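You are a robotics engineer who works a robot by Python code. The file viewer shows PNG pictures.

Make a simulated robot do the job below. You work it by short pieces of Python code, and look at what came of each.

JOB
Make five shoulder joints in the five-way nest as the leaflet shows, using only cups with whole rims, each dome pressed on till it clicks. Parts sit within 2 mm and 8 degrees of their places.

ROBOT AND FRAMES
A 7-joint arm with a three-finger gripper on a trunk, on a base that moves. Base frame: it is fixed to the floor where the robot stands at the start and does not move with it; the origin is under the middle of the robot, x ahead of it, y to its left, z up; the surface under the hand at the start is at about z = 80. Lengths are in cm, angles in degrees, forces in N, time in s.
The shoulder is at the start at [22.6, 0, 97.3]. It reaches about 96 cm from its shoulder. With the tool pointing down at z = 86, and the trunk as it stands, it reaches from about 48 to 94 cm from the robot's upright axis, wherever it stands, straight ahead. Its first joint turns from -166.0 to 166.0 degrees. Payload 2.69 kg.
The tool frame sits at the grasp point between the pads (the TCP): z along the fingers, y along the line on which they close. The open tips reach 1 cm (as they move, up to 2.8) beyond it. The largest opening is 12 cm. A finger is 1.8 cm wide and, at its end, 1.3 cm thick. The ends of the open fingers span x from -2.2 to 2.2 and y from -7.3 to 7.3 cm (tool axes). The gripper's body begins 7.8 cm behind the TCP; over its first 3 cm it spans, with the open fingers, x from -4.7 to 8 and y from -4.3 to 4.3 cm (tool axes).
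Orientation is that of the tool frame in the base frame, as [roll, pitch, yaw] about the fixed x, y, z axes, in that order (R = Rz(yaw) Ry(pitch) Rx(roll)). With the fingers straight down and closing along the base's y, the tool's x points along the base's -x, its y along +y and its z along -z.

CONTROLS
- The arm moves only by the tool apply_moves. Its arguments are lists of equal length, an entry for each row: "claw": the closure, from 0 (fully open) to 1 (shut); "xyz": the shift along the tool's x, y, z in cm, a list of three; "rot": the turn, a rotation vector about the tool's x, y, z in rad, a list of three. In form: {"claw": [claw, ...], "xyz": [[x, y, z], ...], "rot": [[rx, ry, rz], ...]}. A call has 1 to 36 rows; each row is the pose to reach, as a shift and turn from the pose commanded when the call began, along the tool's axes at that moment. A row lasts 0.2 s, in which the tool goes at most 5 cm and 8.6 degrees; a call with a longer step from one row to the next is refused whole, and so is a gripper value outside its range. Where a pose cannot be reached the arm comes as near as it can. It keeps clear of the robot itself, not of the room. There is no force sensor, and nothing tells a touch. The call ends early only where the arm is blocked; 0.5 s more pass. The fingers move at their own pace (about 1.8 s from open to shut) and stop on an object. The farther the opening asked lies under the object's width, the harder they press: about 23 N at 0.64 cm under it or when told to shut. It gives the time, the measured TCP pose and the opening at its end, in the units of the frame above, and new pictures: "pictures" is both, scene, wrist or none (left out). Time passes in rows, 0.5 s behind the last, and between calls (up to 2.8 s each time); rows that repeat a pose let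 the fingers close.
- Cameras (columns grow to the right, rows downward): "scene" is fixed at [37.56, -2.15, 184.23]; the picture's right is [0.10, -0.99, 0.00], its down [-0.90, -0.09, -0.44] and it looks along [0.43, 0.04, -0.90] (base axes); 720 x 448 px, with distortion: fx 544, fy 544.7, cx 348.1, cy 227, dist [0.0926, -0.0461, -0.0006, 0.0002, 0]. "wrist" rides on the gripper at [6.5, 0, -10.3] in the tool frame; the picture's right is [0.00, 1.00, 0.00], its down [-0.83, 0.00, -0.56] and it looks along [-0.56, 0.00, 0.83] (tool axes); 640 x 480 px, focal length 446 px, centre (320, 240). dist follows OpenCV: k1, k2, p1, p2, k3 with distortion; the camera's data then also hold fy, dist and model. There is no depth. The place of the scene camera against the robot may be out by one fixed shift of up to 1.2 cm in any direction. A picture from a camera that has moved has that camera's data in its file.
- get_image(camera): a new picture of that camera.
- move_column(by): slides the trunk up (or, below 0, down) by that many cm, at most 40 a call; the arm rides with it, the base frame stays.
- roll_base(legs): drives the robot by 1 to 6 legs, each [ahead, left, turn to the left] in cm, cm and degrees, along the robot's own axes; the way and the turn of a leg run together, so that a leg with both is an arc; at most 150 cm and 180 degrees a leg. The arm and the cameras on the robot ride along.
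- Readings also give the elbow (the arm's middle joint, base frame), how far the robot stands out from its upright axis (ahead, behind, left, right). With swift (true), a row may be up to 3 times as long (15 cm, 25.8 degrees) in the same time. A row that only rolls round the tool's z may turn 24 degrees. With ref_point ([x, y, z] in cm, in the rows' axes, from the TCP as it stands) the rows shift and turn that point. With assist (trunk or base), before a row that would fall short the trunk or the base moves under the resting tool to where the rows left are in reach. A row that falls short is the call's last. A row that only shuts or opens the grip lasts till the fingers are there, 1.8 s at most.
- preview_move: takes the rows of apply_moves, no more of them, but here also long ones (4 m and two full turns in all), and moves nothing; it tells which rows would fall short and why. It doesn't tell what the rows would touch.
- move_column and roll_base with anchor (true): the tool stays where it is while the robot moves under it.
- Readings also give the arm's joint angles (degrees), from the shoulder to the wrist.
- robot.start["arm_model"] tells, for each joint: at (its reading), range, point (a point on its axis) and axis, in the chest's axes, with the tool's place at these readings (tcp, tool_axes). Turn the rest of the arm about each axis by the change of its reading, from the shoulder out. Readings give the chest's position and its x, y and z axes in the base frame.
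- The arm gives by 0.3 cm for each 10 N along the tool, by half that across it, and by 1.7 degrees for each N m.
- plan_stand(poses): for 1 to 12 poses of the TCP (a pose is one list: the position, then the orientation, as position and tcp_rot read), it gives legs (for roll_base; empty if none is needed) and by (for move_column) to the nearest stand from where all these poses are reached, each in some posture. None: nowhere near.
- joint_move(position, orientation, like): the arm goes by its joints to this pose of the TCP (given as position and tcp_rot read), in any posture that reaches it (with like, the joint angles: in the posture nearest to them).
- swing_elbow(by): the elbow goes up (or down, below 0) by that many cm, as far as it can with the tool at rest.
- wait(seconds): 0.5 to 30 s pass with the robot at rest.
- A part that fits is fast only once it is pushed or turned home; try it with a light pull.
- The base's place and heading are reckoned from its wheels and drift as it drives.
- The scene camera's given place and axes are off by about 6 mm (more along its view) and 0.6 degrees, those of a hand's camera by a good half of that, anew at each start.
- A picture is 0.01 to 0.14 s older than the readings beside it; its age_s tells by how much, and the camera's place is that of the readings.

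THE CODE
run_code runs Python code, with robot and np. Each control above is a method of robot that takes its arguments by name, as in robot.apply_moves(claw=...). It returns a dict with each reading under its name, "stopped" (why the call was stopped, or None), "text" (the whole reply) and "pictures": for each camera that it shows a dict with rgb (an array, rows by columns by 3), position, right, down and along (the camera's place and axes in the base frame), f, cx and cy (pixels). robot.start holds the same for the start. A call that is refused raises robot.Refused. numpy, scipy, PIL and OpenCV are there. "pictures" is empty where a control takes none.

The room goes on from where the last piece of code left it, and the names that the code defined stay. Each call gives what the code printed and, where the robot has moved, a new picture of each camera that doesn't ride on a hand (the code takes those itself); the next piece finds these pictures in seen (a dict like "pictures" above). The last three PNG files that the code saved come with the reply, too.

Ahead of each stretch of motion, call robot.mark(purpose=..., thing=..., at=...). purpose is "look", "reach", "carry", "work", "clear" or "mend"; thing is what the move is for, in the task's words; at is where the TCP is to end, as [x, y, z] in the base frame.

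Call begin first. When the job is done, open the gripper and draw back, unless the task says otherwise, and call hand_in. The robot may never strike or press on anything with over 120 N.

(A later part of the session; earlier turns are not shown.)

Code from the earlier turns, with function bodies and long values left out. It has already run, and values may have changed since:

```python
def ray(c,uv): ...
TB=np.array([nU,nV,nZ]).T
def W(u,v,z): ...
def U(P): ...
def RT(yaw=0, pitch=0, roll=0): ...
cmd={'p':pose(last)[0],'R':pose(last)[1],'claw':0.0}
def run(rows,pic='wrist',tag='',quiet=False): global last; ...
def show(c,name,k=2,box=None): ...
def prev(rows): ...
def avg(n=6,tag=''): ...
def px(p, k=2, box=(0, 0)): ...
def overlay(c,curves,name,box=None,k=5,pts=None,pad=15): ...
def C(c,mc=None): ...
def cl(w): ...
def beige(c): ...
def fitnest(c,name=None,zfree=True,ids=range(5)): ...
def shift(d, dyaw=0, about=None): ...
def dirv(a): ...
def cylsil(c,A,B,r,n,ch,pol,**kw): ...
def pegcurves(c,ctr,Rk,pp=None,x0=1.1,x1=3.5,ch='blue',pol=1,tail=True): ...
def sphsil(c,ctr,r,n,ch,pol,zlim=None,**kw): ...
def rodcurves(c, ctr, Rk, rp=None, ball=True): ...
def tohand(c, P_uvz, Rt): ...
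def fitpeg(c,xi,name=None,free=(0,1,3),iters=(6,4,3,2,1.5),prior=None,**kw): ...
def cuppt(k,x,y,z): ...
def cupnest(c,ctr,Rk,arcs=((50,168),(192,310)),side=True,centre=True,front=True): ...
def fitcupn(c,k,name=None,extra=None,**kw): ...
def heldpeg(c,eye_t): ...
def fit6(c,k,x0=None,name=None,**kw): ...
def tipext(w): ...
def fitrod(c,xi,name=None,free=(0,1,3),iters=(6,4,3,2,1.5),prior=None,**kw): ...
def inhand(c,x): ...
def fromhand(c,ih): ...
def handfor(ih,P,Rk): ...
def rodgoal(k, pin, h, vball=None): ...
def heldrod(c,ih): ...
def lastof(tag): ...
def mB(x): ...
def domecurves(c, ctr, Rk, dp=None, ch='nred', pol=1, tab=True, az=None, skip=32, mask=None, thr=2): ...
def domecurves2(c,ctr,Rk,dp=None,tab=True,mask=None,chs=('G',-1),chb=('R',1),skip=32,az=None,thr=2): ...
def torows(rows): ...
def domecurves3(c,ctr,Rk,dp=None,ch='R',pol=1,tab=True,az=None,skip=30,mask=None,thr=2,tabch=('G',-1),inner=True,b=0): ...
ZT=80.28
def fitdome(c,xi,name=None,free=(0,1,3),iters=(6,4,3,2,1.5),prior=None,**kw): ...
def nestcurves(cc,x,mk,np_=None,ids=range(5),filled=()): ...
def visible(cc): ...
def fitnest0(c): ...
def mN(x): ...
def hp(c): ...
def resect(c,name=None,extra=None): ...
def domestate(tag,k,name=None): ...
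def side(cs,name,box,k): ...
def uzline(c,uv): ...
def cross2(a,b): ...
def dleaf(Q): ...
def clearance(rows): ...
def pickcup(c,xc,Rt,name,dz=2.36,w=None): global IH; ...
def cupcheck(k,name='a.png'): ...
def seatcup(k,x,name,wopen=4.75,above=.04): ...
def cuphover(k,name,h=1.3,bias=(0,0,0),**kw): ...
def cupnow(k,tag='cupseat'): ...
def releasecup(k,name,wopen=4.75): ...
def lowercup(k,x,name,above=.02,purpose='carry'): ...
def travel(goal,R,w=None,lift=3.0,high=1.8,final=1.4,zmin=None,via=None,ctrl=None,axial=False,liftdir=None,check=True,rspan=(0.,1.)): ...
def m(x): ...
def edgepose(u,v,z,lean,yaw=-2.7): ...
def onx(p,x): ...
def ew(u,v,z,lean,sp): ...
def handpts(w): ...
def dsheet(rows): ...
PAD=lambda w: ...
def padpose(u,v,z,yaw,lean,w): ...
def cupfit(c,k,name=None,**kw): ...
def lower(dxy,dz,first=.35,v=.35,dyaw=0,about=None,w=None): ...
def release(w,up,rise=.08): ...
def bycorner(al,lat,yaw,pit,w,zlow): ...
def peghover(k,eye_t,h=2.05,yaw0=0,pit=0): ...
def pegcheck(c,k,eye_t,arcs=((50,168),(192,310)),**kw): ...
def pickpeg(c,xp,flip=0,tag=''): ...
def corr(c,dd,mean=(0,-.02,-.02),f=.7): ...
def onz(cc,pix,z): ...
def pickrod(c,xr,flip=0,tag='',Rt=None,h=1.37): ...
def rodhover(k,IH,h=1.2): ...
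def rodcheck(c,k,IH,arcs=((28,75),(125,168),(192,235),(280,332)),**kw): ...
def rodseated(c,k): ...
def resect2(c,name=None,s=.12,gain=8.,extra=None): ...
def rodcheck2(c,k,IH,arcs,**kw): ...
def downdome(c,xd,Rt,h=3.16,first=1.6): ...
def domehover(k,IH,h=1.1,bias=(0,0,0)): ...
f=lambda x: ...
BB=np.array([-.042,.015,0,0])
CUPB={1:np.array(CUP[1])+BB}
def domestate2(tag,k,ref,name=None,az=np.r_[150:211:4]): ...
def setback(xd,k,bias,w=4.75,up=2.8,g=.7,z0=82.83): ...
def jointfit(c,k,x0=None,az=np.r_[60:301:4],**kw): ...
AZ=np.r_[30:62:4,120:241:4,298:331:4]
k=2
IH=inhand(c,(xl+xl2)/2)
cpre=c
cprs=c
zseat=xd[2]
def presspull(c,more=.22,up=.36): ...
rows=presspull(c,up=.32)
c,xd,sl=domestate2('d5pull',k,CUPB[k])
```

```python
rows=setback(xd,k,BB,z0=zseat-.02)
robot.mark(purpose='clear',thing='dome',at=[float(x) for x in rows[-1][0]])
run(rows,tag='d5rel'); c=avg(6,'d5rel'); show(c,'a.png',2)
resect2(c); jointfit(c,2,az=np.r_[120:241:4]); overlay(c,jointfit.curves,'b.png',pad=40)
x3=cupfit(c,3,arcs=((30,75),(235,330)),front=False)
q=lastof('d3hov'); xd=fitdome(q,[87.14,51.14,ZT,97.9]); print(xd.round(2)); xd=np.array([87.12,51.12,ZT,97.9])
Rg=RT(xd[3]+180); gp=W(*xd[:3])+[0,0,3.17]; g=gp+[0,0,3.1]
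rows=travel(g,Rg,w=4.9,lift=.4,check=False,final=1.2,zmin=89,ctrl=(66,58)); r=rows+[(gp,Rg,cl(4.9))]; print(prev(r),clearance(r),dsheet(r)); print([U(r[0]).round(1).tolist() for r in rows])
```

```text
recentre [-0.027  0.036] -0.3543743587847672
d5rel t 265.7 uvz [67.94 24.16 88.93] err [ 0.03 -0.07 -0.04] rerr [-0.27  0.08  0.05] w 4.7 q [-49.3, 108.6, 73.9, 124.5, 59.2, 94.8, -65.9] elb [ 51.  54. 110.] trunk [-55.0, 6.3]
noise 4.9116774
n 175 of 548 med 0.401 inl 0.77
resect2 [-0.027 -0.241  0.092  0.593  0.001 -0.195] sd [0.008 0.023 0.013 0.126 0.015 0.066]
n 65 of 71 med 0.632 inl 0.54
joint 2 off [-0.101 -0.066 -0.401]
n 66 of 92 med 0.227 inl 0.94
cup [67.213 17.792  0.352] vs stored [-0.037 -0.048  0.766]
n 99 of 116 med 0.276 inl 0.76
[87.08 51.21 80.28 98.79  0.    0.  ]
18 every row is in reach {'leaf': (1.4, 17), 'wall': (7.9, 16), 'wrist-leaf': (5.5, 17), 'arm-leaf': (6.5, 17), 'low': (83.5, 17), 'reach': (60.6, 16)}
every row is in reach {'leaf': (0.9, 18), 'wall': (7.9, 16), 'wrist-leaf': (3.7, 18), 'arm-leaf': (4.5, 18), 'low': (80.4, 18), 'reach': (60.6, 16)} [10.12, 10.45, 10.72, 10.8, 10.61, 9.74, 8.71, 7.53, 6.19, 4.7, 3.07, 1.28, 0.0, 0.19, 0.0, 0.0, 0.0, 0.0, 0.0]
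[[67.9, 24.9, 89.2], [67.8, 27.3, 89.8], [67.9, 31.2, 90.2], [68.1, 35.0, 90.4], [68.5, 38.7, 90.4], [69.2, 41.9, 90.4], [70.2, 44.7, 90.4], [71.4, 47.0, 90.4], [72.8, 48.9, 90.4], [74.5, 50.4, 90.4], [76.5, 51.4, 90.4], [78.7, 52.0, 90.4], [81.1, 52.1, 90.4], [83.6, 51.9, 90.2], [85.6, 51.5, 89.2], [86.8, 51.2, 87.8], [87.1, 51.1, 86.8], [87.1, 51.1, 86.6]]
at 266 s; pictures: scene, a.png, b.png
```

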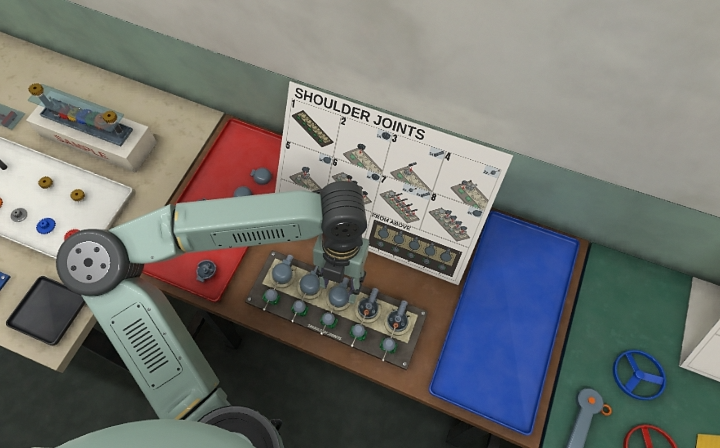

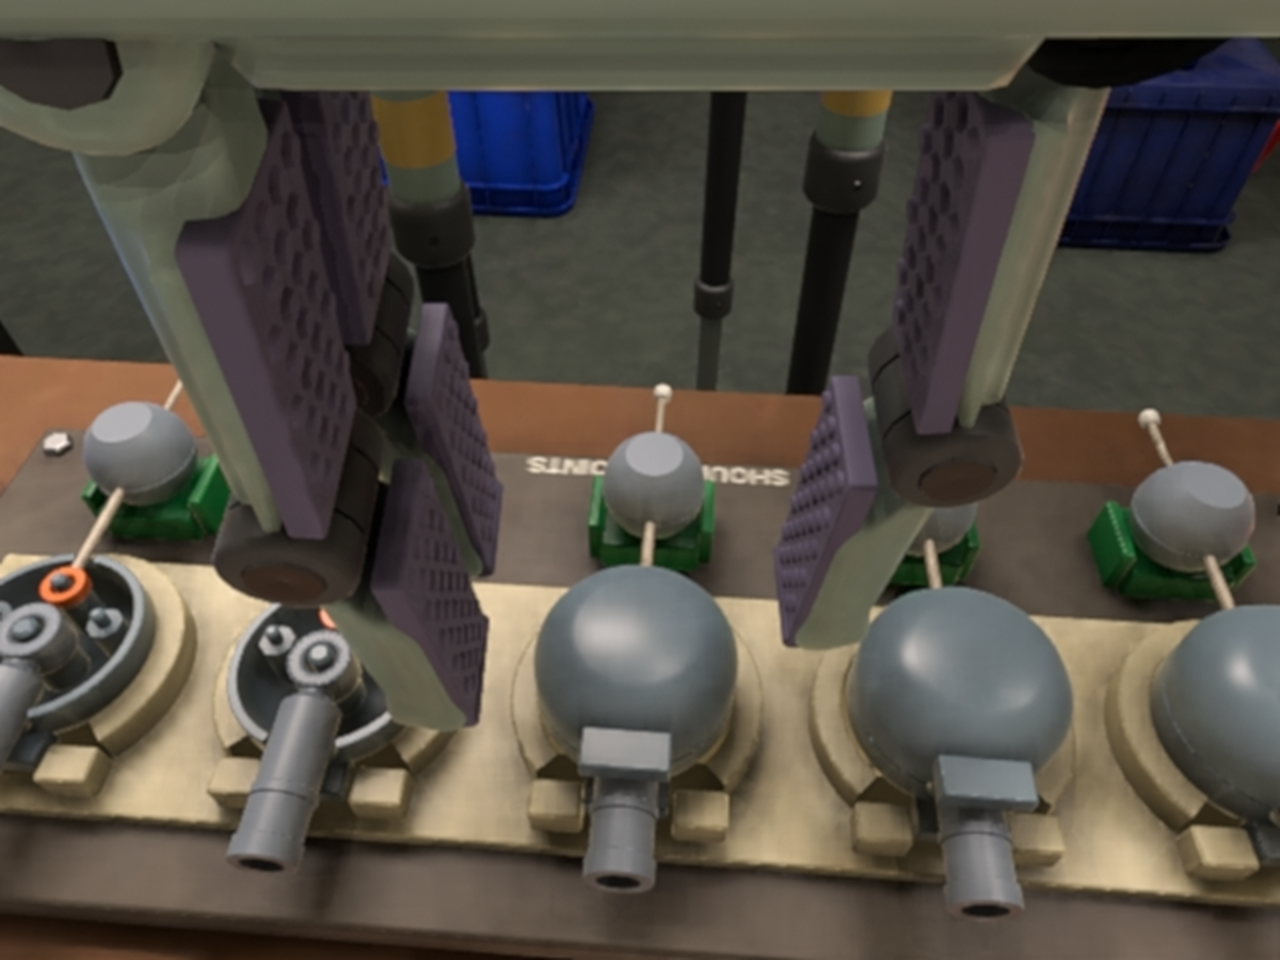

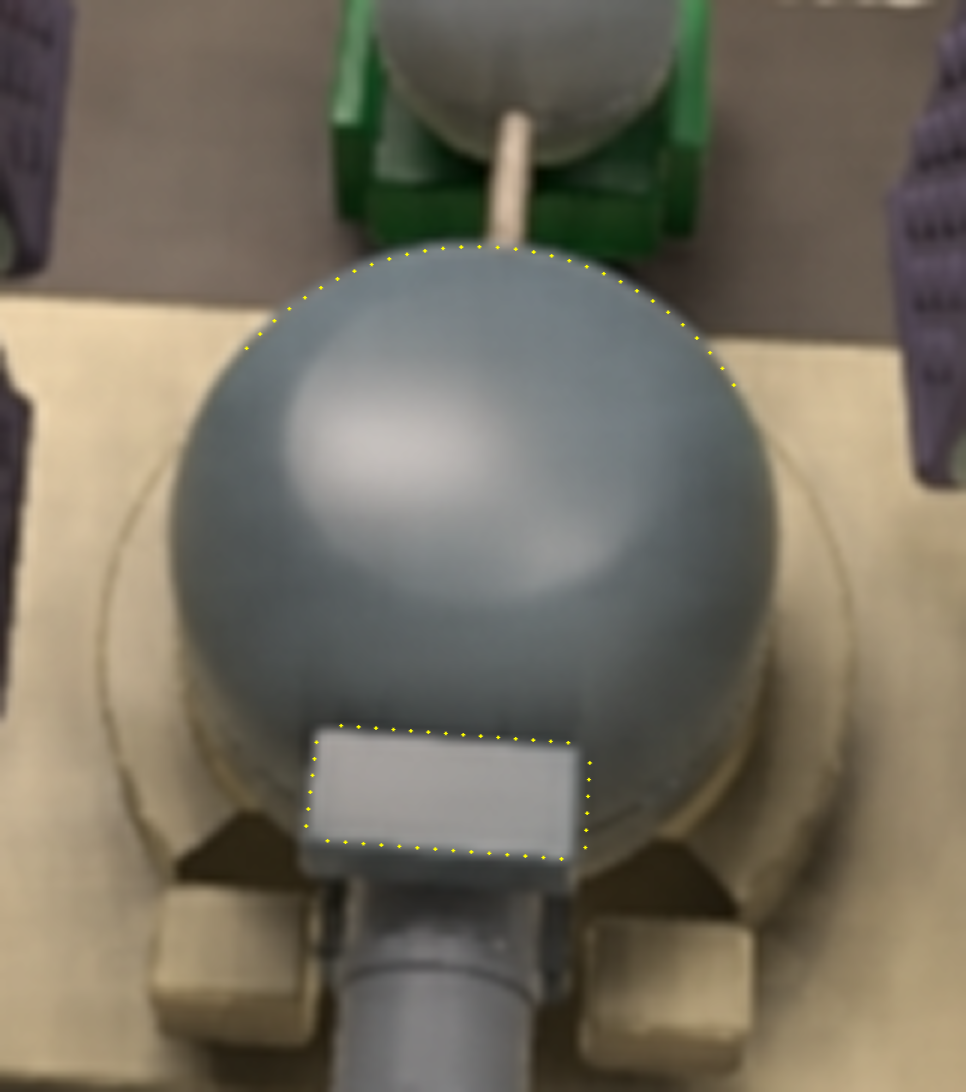

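```python
robot.mark(purpose='reach',thing='dome',at=[float(x) for x in gp])
run(rows,tag='d4hov'); c=avg(4,'d4hov'); show(c,'a.png',2)
xd=fitdome(c,xd[:4],'b.png',iters=(12,9,6,4,3,2,1.5)); p,Rh=hp(c); print(xd.round(3),U(p).round(3),Rh.T@(W(*xd[:3])-p))
```

```text
d4hov t 269.6 uvz [87.06 51.01 86.53] err [-0.06 -0.11 -0.02] rerr [-0.09 -0.11  0.  ] w 4.83 q [-49.2, 108.0, 92.9, 77.6, 71.7, 91.0, -109.0] elb [ 51.  54. 108.] trunk [-55.0, 6.3]
noise 4.0688434
n 116 of 116 med 0.171 inl 0.91
[86.967 51.205 80.28  97.623  0.     0.   ] [87.106 51.039 86.541] [ 0.19497083 -0.12252978  6.26014181]
at 270 s; pictures: scene, a.png, b.png
```

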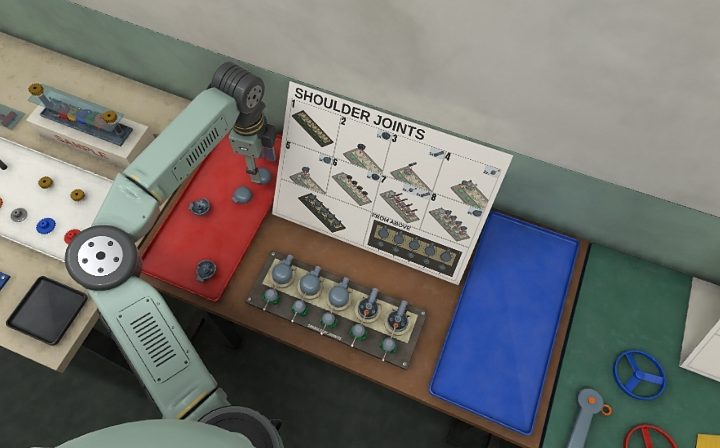

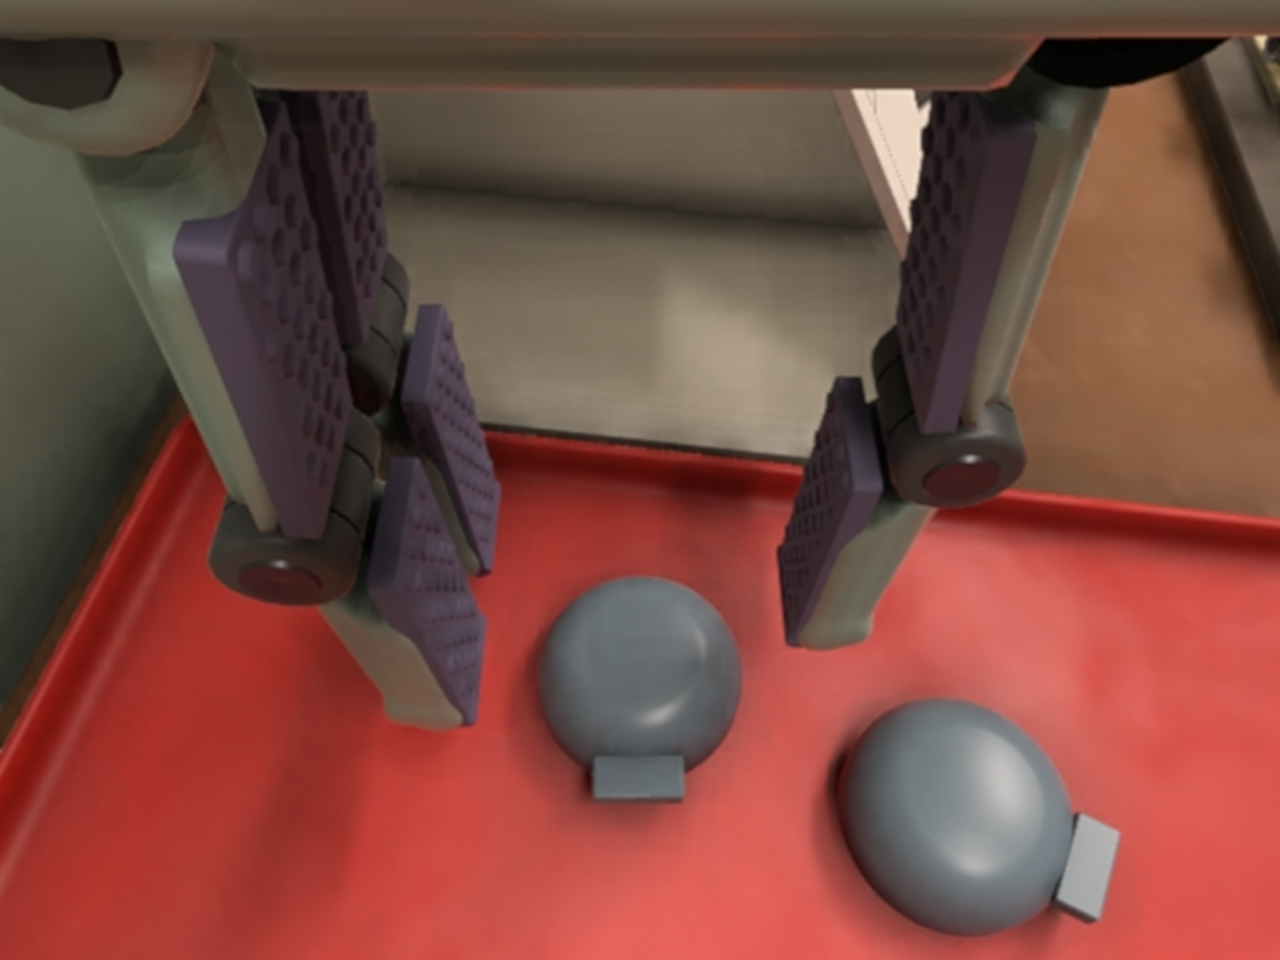

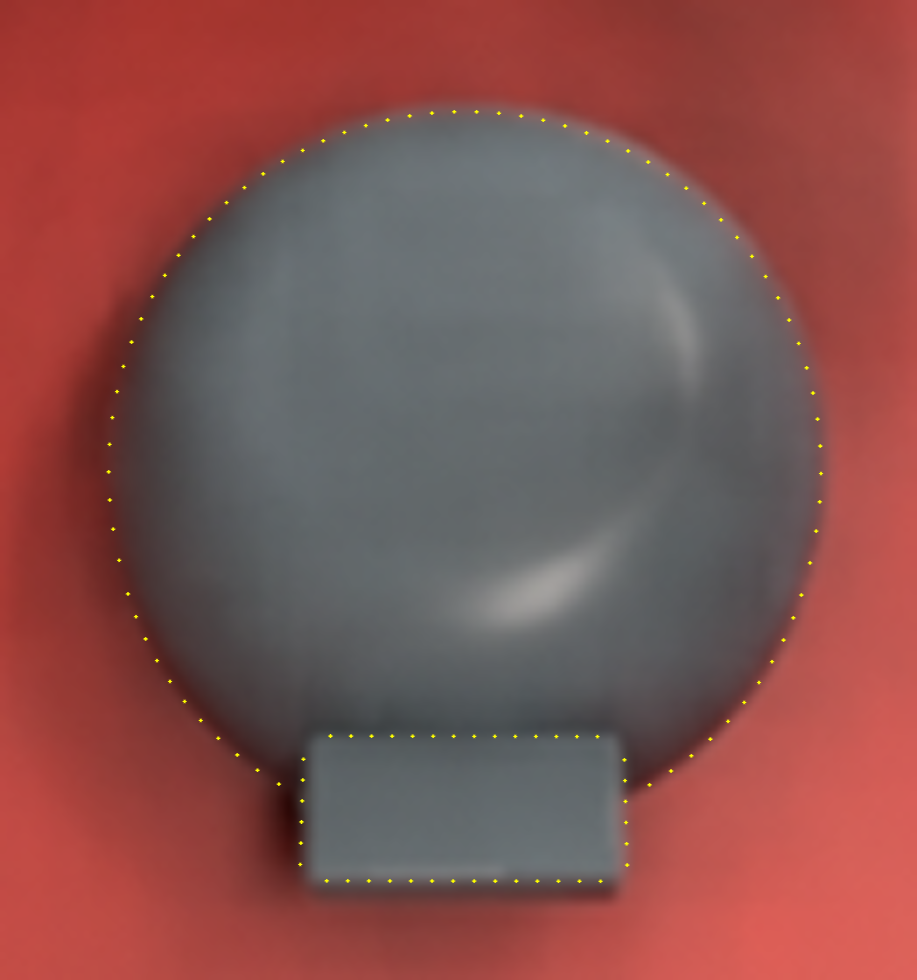

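```python
cc=C(c)
def onsheet(pix):
    d=U(ray(cc,px(pix))[0]); o=U(cc['position']); n=np.array([-.866,0,.5]); return o+d*((np.array([79.85,0,80])-o)@n)/(d@n)
print([onsheet(q).round(2) for q in ((851,92),(905,228))],'base edge',[onz(cc,q,80.3).round(2) for q in ((520,428),(780,455))])
xd2n=fitdome(c,[81.17,52.9,ZT,158.5],iters=(9,6,4,3,2,1.5)); print(xd2n.round(2))
Rt=RT(xd[3]+180); rows=downdome(c,xd,Rt,h=3.15); cle=clearance(rows); print(cle); assert cle['leaf'][0]>.7
run(rows,tag='d4down'); c=avg(6,'d4down'); show(c,'a.png',2)
xd2=fitdome(c,xd[:4],'b.png'); print(xd2.round(3),U(hp(c)[0]).round(3),inhand(c,xd2)[0].round(3))
```

```text
[array([84.22, 42.16, 87.57]), array([82.52, 42.2 , 84.62])] base edge [array([90.61, 45.33, 80.3 ]), array([84.43, 45.29, 80.3 ])]
n 101 of 116 med 0.241 inl 0.87
[ 81.03  52.96  80.28 159.48   0.     0.  ]
{'leaf': (1.1, 4), 'wall': (7.9, 0), 'wrist-leaf': (3.7, 4), 'arm-leaf': (4.6, 4), 'low': (80.4, 4), 'reach': (60.4, 0)}
d4down t 271.0 uvz [87.05 51.31 83.42] err [ 0.03  0.02 -0.02] rerr [-0.19 -0.2   0.21] w 4.83 q [-49.7, 105.9, 94.7, 79.2, 73.4, 88.4, -109.4] elb [ 51.  55. 107.] trunk [-55.0, 6.3]
noise 3.6474044
n 116 of 116 med 0.295 inl 0.84
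[86.984 51.187 80.28  97.401  0.     0.   ] [87.027 51.279 83.422] [-0.081 -0.064  3.142]
at 271 s; pictures: scene, a.png, b.png
```

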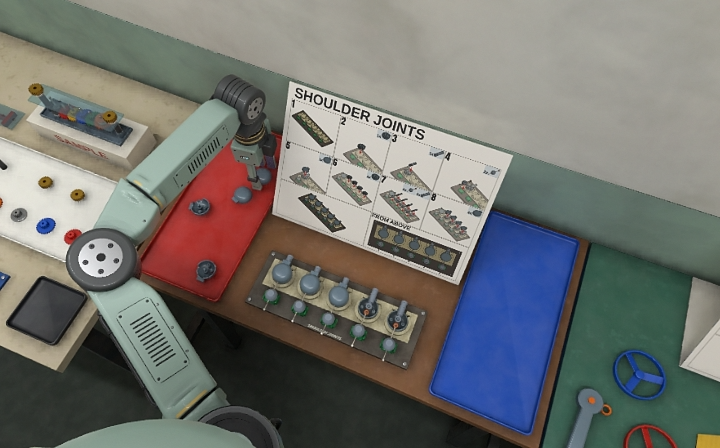

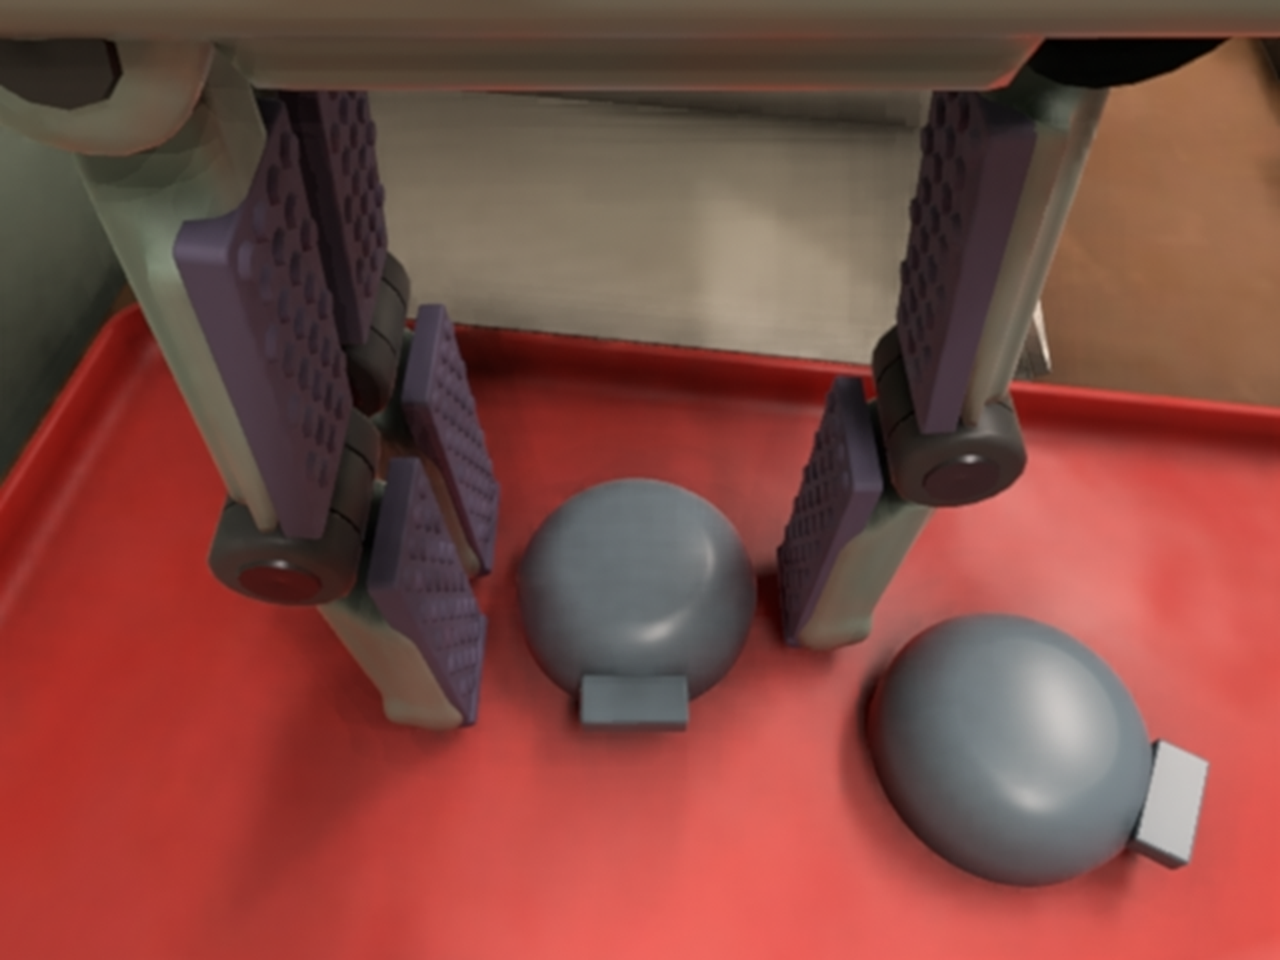

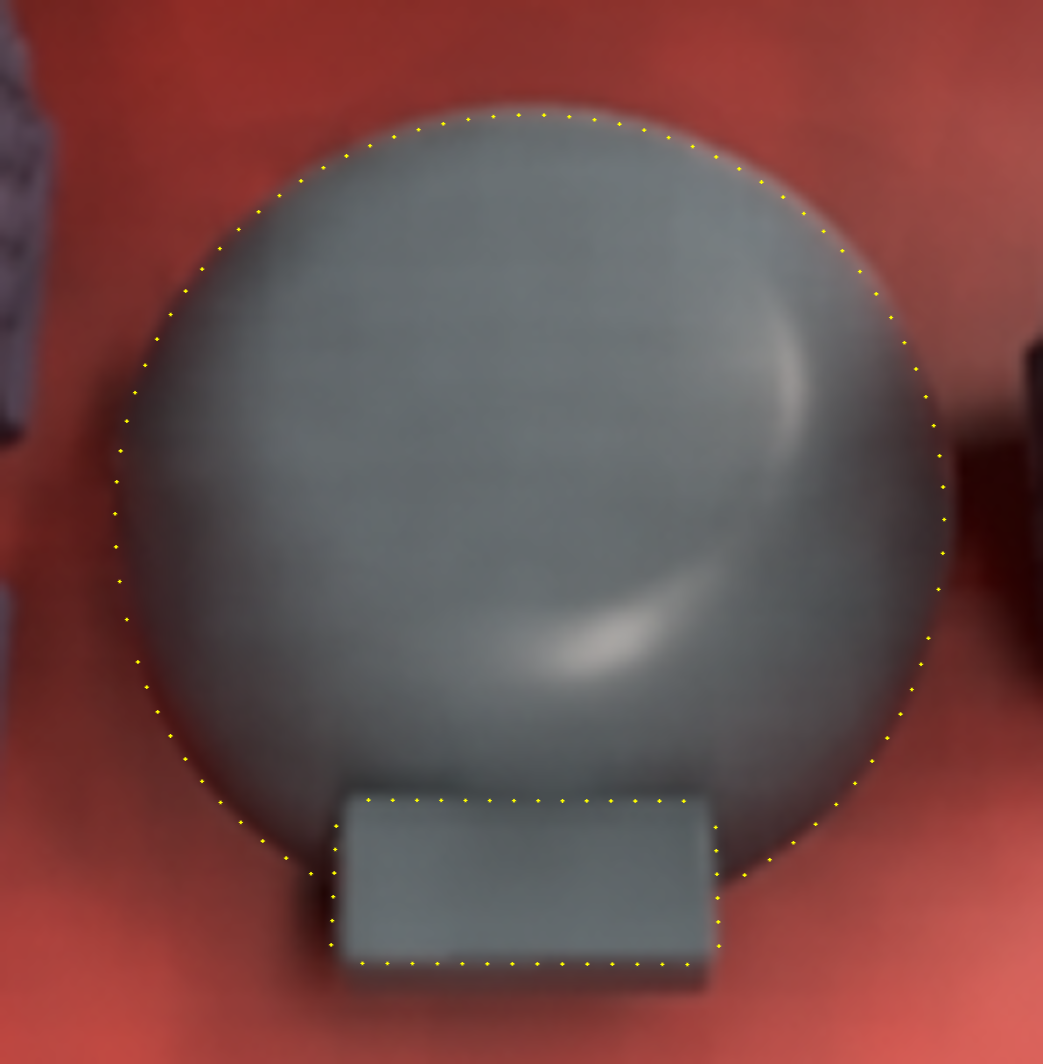

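```python
pg,Rg=shift([0,-.06,.01])
run([(pg,Rg,cl(4.4)),(pg,Rg,cl(3.0)),(pg,Rg,cl(3.0))],tag='d4grip'); c=avg(6,'d4grip'); show(c,'a.png',2)
xh=fitdome(c,xd2[:4],'b.png',az=AZ); IH=inhand(c,xh); print(xh.round(3),U(hp(c)[0]).round(3),IH[0].round(3))
k=3
g,Rg=domehover(k,IH,bias=(-.06,-.14,.02))
rows=travel(g,Rg,lift=3.2,final=1.2,zmin=89.8,ctrl=(65,58),liftdir=TB@np.array([0,.1,1.]),rspan=(.1,1)); print([U(r[0]).round(1).tolist() for r in rows]); print([clearance([r])['leaf'][0] for r in rows])
```

```text
d4grip t 272.6 uvz [87.02 51.1  83.49] err [ 0.   -0.13  0.04] rerr [0.28 0.07 0.01] w 3.85 q [-49.5, 106.0, 94.9, 79.3, 73.7, 88.5, -109.8] elb [ 51.  55. 107.] trunk [-55.0, 6.3]
noise 7.07675
n 88 of 88 med 0.265 inl 0.82
[87.025 51.156 80.28  97.674  0.     0.   ] [87.039 51.179 83.43 ] [-0.046 -0.014  3.149]
21 every row is in reach {'leaf': (1.2, 0), 'wall': (8.1, 0), 'wrist-leaf': (3.9, 0), 'arm-leaf': (4.8, 0), 'low': (80.8, 0), 'reach': (60.3, 1)}
[[87.0, 51.3, 83.9], [87.0, 51.4, 85.2], [86.0, 51.7, 87.1], [83.5, 52.1, 89.0], [80.4, 52.2, 89.8], [77.8, 51.8, 89.8], [75.8, 50.9, 89.8], [74.0, 49.7, 89.8], [72.5, 48.1, 89.8], [71.1, 46.1, 89.8], [69.9, 43.7, 89.8], [69.0, 40.9, 89.8], [68.2, 37.7, 89.8], [67.7, 34.2, 89.8], [67.3, 30.3, 89.8], [67.2, 26.3, 89.8], [67.2, 22.7, 89.6], [67.2, 20.0, 89.0], [67.3, 18.5, 88.1], [67.3, 18.0, 87.4], [67.3, 18.0, 87.1]]
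[1.2, 1.7, 2.0, 4.0, 4.8, 5.0, 5.8, 7.0, 7.6, 8.0, 9.0, 9.9, 10.7, 11.3, 11.8, 12.1, 12.1, 11.9, 11.4, 11.0, 10.9]
at 273 s; pictures: scene, a.png, b.png
```

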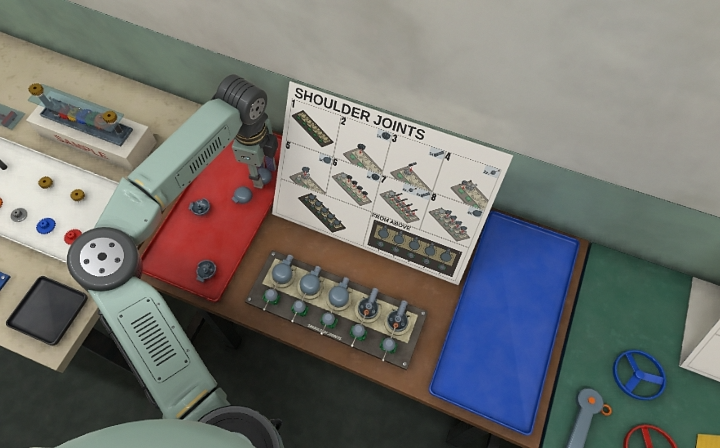

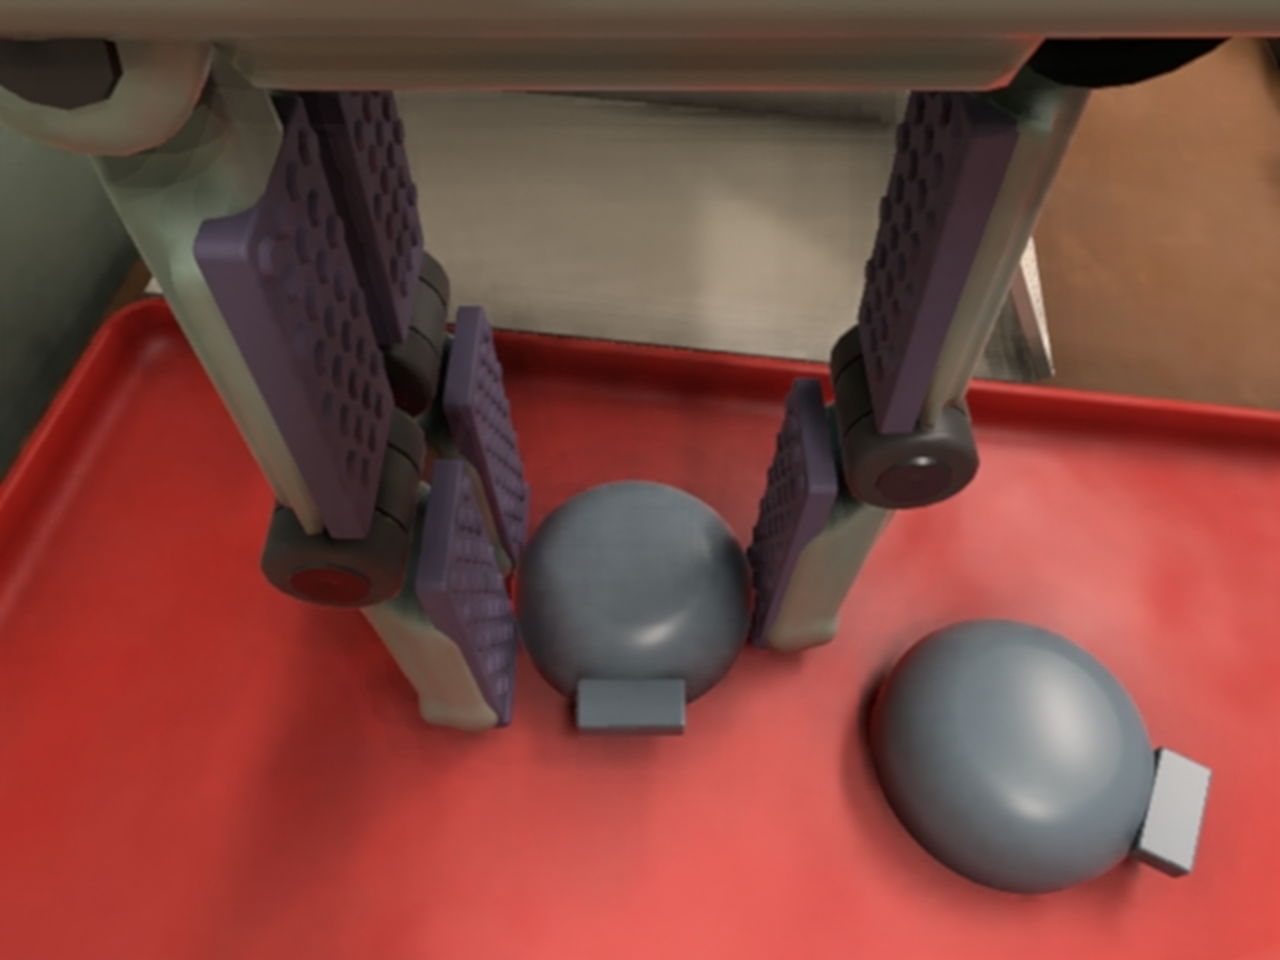

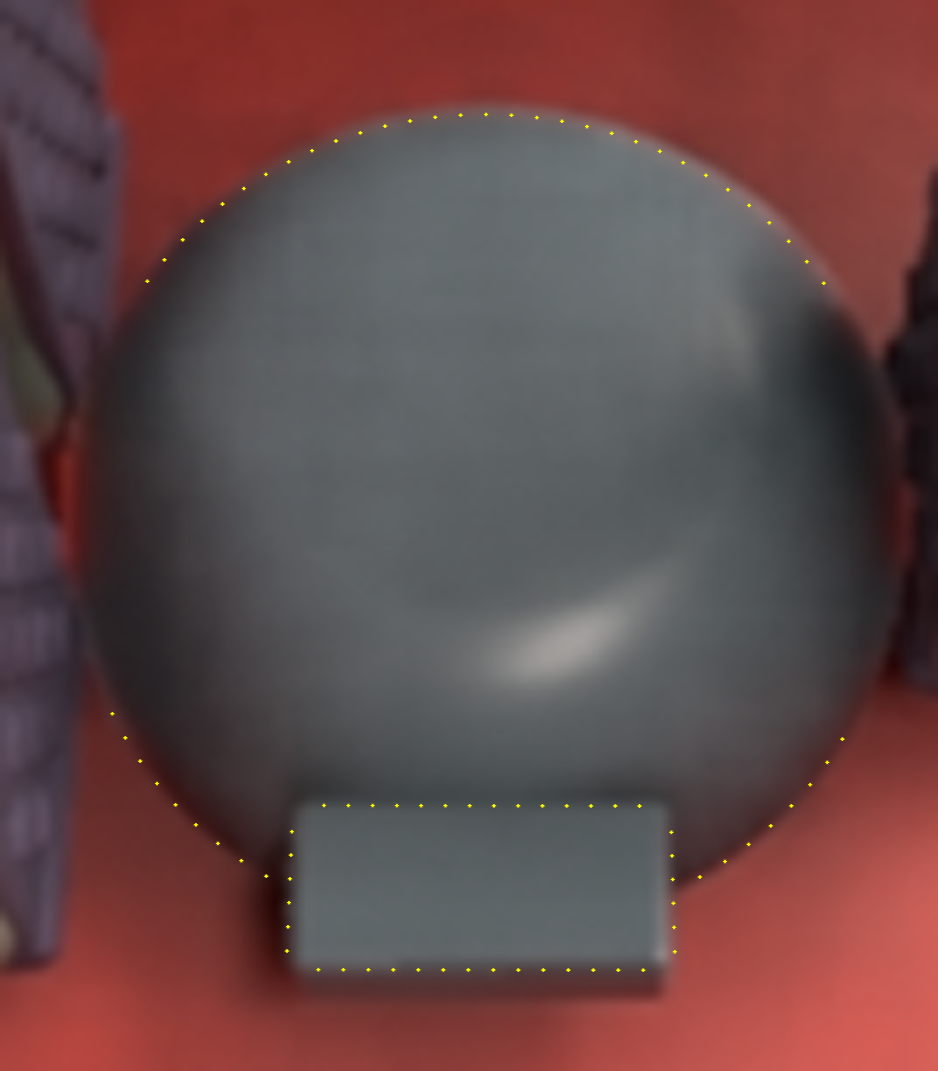

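```python
robot.mark(purpose='carry',thing='dome',at=[float(x) for x in g+[0,0,-1.1]])
cg=c; run(rows,tag='d4over'); c=avg(6,'d4over'); show(c,'a.png',2)
resect2(c,'c.png'); xd=fromhand(c,IH); x4=cupfit(c,4,arcs=((30,75),(235,330)),front=False)
CUPB[3]=np.array([67.215,17.843,82.84,-.6]); print(xd.round(3),'cup-dome',(CUPB[k]-xd[:4]).round(3),'hp-cmd',U(hp(c)[0]-cmd['p']).round(3))
side([cg,c],'b.png',(230,230,410,450),4)
```

```text
d4over t 277.3 uvz [67.32 17.89 86.98] err [-0.01 -0.07 -0.09] rerr [0.14 0.05 0.25] w 3.85 q [-41.1, 107.3, 73.8, 130.8, 66.9, 90.4, -75.3] elb [ 55.  52. 109.] trunk [-55.0, 6.3]
noise 3.651015
n 143 of 424 med 0.207 inl 0.77
resect2 [ 0.006 -0.124  0.034  0.326  0.001 -0.146] sd [0.003 0.015 0.004 0.078 0.008 0.028]
n 82 of 92 med 0.17 inl 0.99
cup [67.072 11.674 -0.195] vs stored [-0.06  -0.069  0.066]
[67.296 17.819 83.912 -0.269 -0.     0.332] cup-dome [-0.081  0.024 -1.072 -0.331] hp-cmd [-0.014 -0.18  -0.008]
at 277 s; pictures: scene, a.png, c.png, b.png
```

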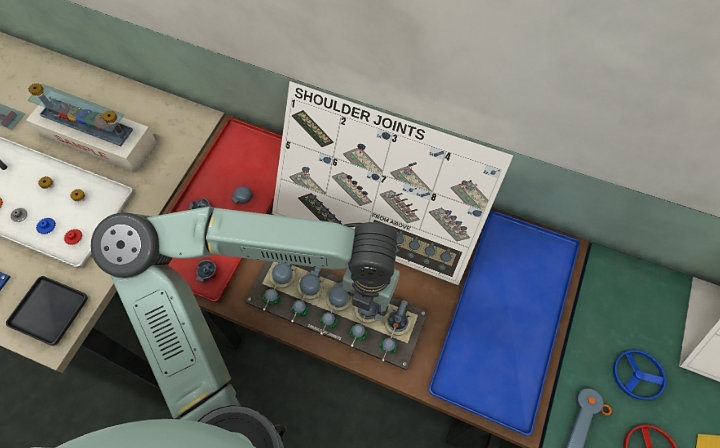

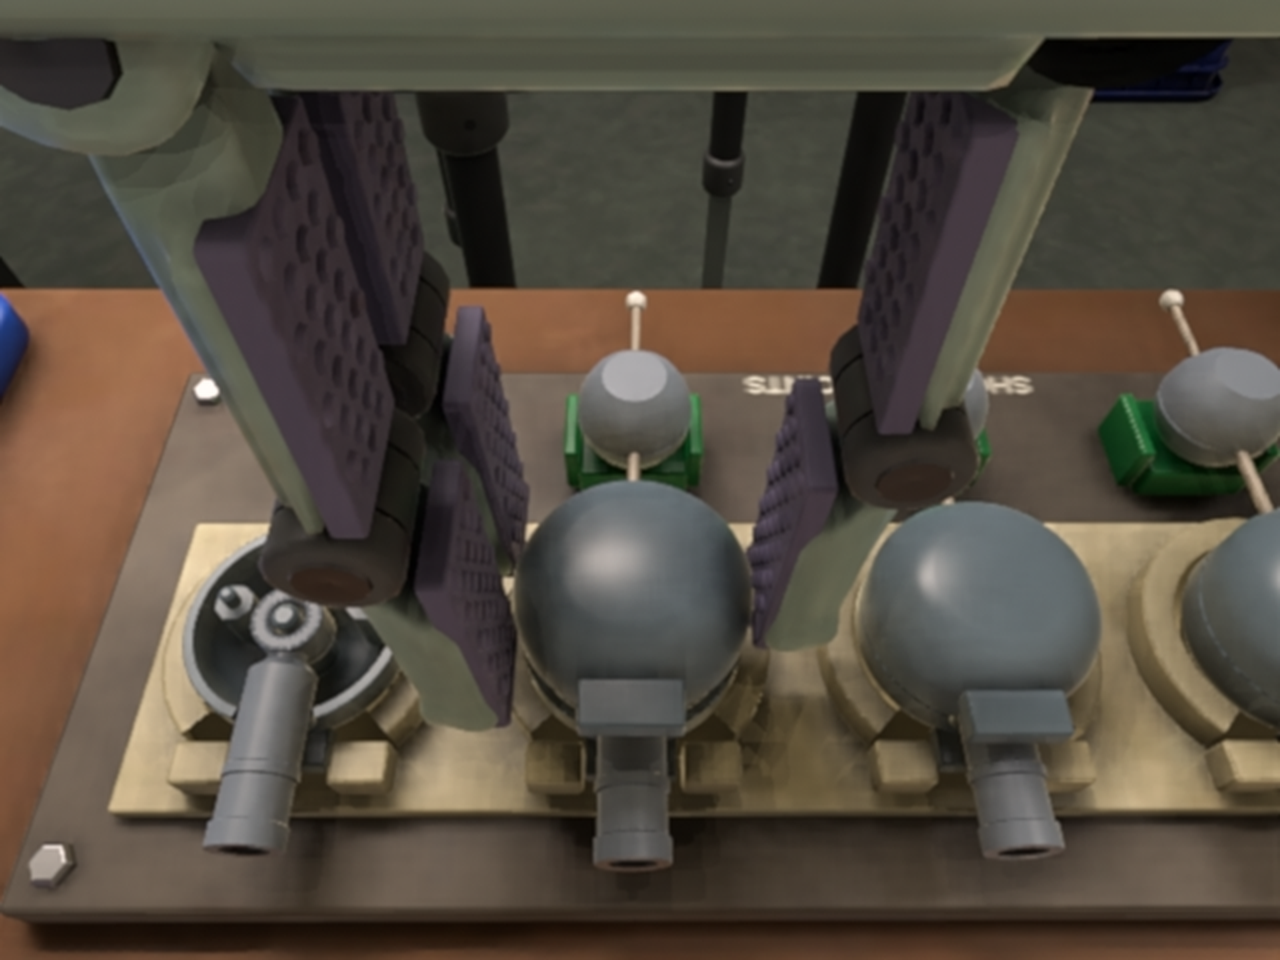

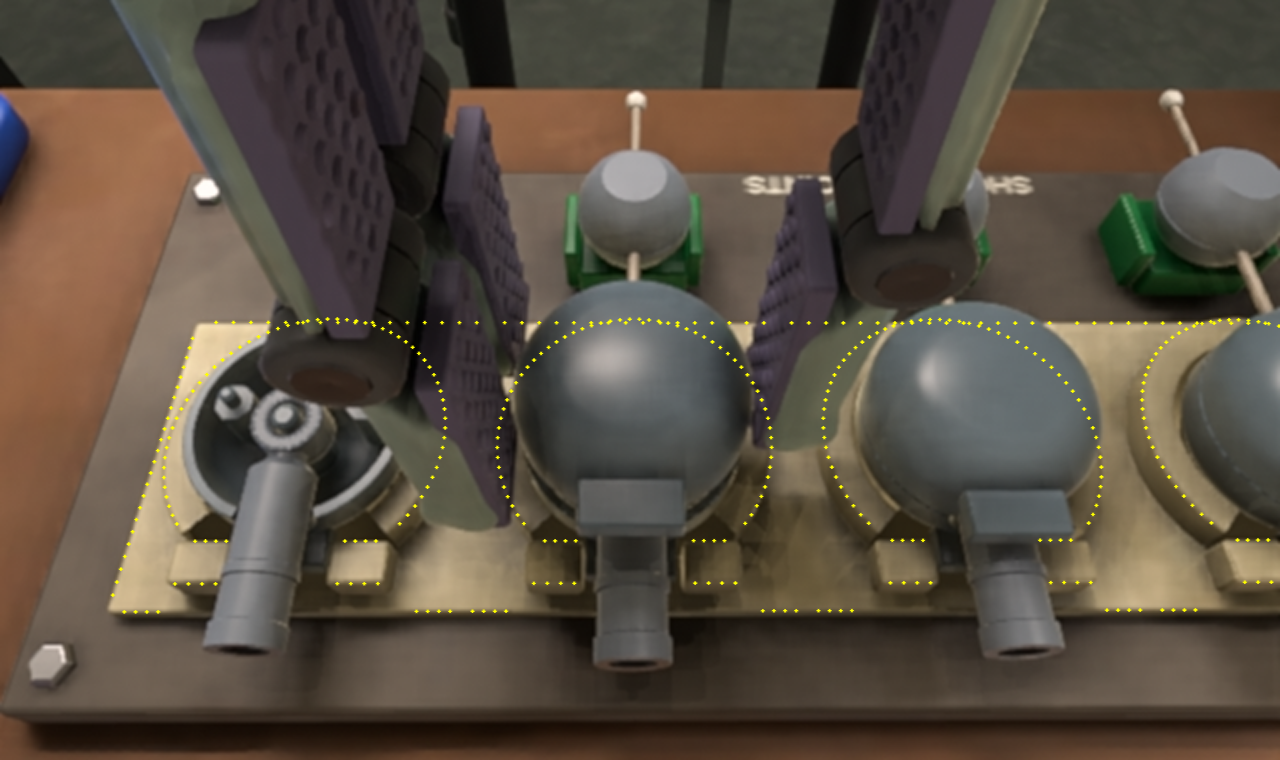

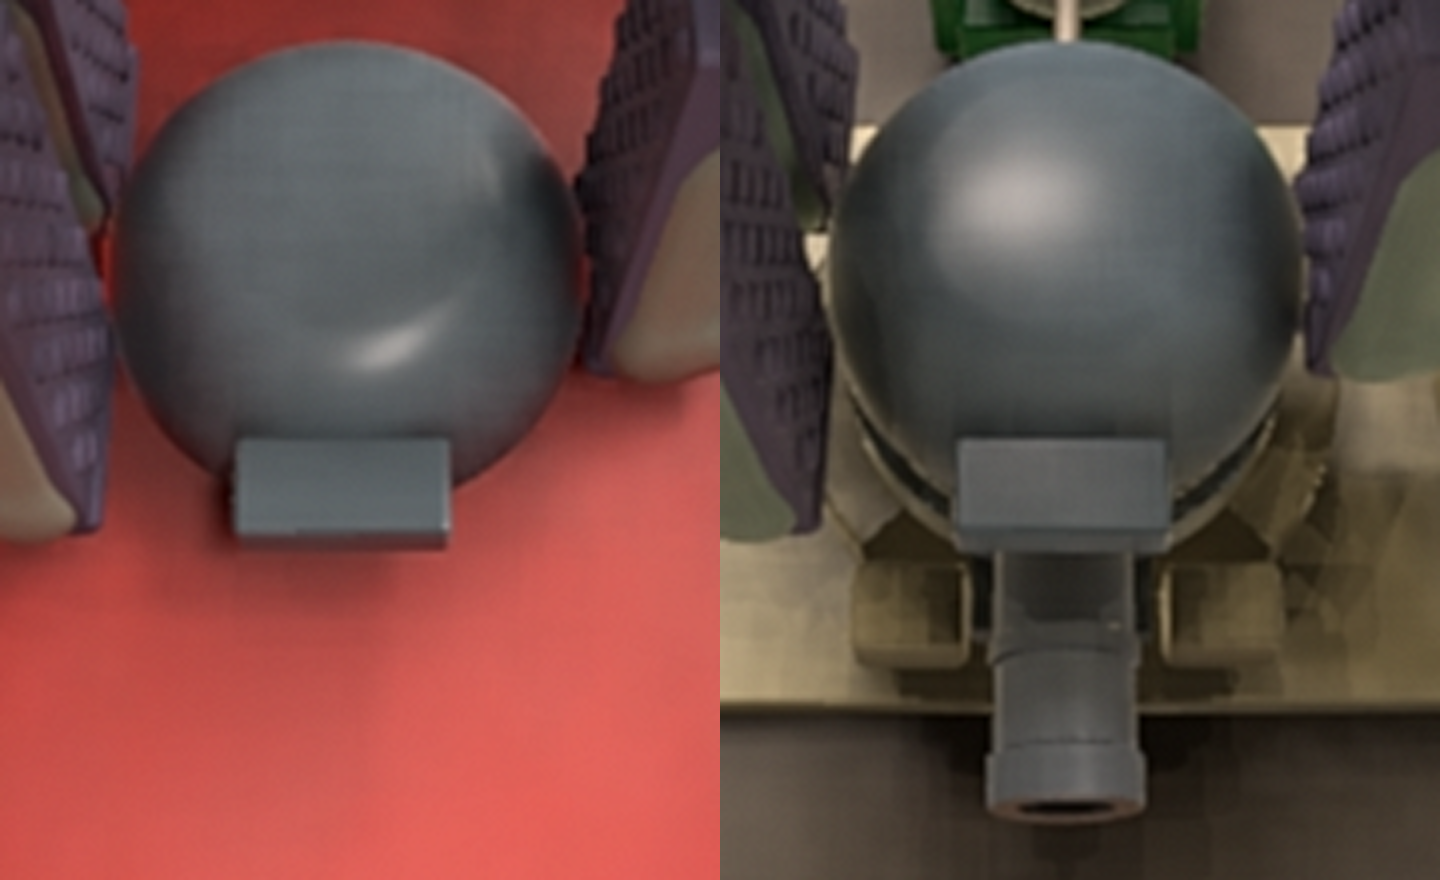

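```python
CUPB[3]=np.array([67.208,17.83,82.84,-.6])
rows=lower([-.055,-.01],-.56,first=.28,v=.3)
run(rows,tag='d4pre'); c=avg(6,'d4pre'); show(c,'a.png',2)
resect2(c); xd=fromhand(c,IH); print(xd.round(3),'cup-dome',(CUPB[k]-xd[:4]).round(3),'hp-cmd',U(hp(c)[0]-cmd['p']).round(3)); x4=cupfit(c,4,arcs=((30,75),(235,330)),front=False)
```

```text
d4pre t 278.1 uvz [67.26 17.89 86.58] err [-0.02 -0.07  0.07] rerr [ 0.14 -0.05  0.25] w 3.85 q [-41.1, 107.0, 74.4, 131.3, 67.6, 89.9, -75.5] elb [ 55.  52. 109.] trunk [-55.0, 6.3]
noise 5.1244006
n 130 of 424 med 0.316 inl 0.75
resect2 [-0.053 -0.041  0.007 -0.017  0.001  0.118] sd [0.005 0.017 0.006 0.086 0.012 0.044]
[67.197 17.864 83.389 -0.141 -0.08   0.01 ] cup-dome [ 0.011 -0.034 -0.549 -0.459] hp-cmd [-0.062 -0.106  0.029]
n 81 of 92 med 0.095 inl 0.99
cup [67.069 11.696 -0.624] vs stored [-0.063 -0.047 -0.363]
at 278 s; pictures: scene, a.png
```

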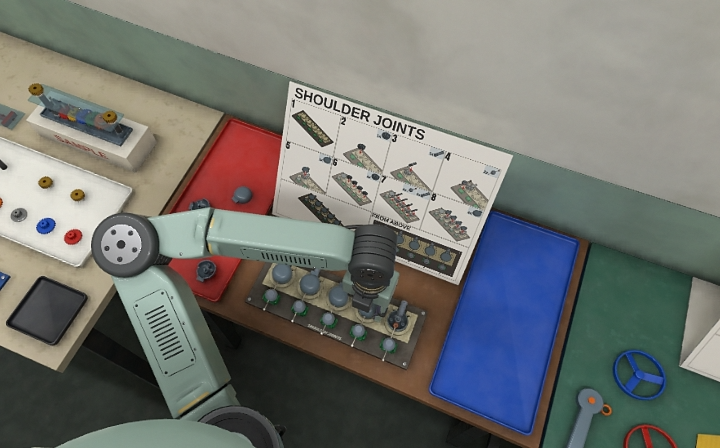

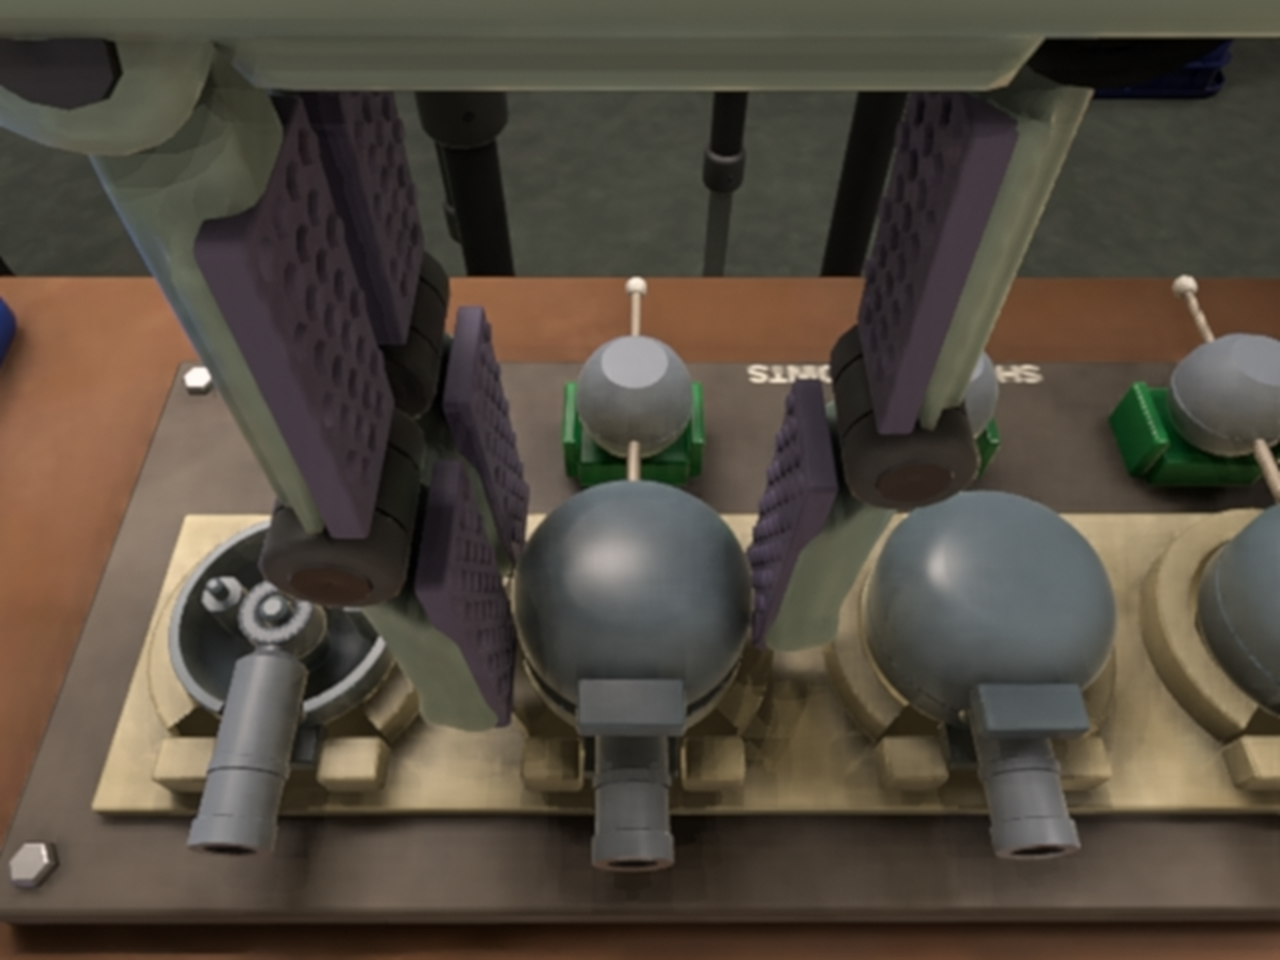

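```python
cpre=c
rows=lower([.015,-.005],-.88,first=.14,v=.2)
robot.mark(purpose='work',thing='dome',at=[float(x) for x in rows[-1][0]])
run(rows,tag='d4press'); c,xd,sl=domestate2('d4press',k,CUPB[k]); side([cpre,c],'a.png',(230,230,410,450),4)
```

```text
d4press t 279.2 uvz [67.23 17.78 86.11] err [-0.06 -0.16  0.48] rerr [ 0.14 -0.15  0.15] w 3.85 q [-41.1, 106.8, 75.2, 131.8, 68.3, 89.3, -75.8] elb [ 55.  52. 109.] trunk [-55.0, 6.3]
noise 2.8784988
n 127 of 424 med 0.187 inl 0.77
resect2 [-0.119 -0.049  0.187 -0.019  0.001  0.099] sd [0.002 0.009 0.003 0.048 0.007 0.022]
hand-dome [67.163 17.834 82.856 -0.078 -0.218 -0.091] cup-dome [ 0.045 -0.004 -0.016 -0.522] slip up [0.097] hp-cmd [-0.119 -0.126  0.376] w 3.85
at 279 s; pictures: scene, a.png
```

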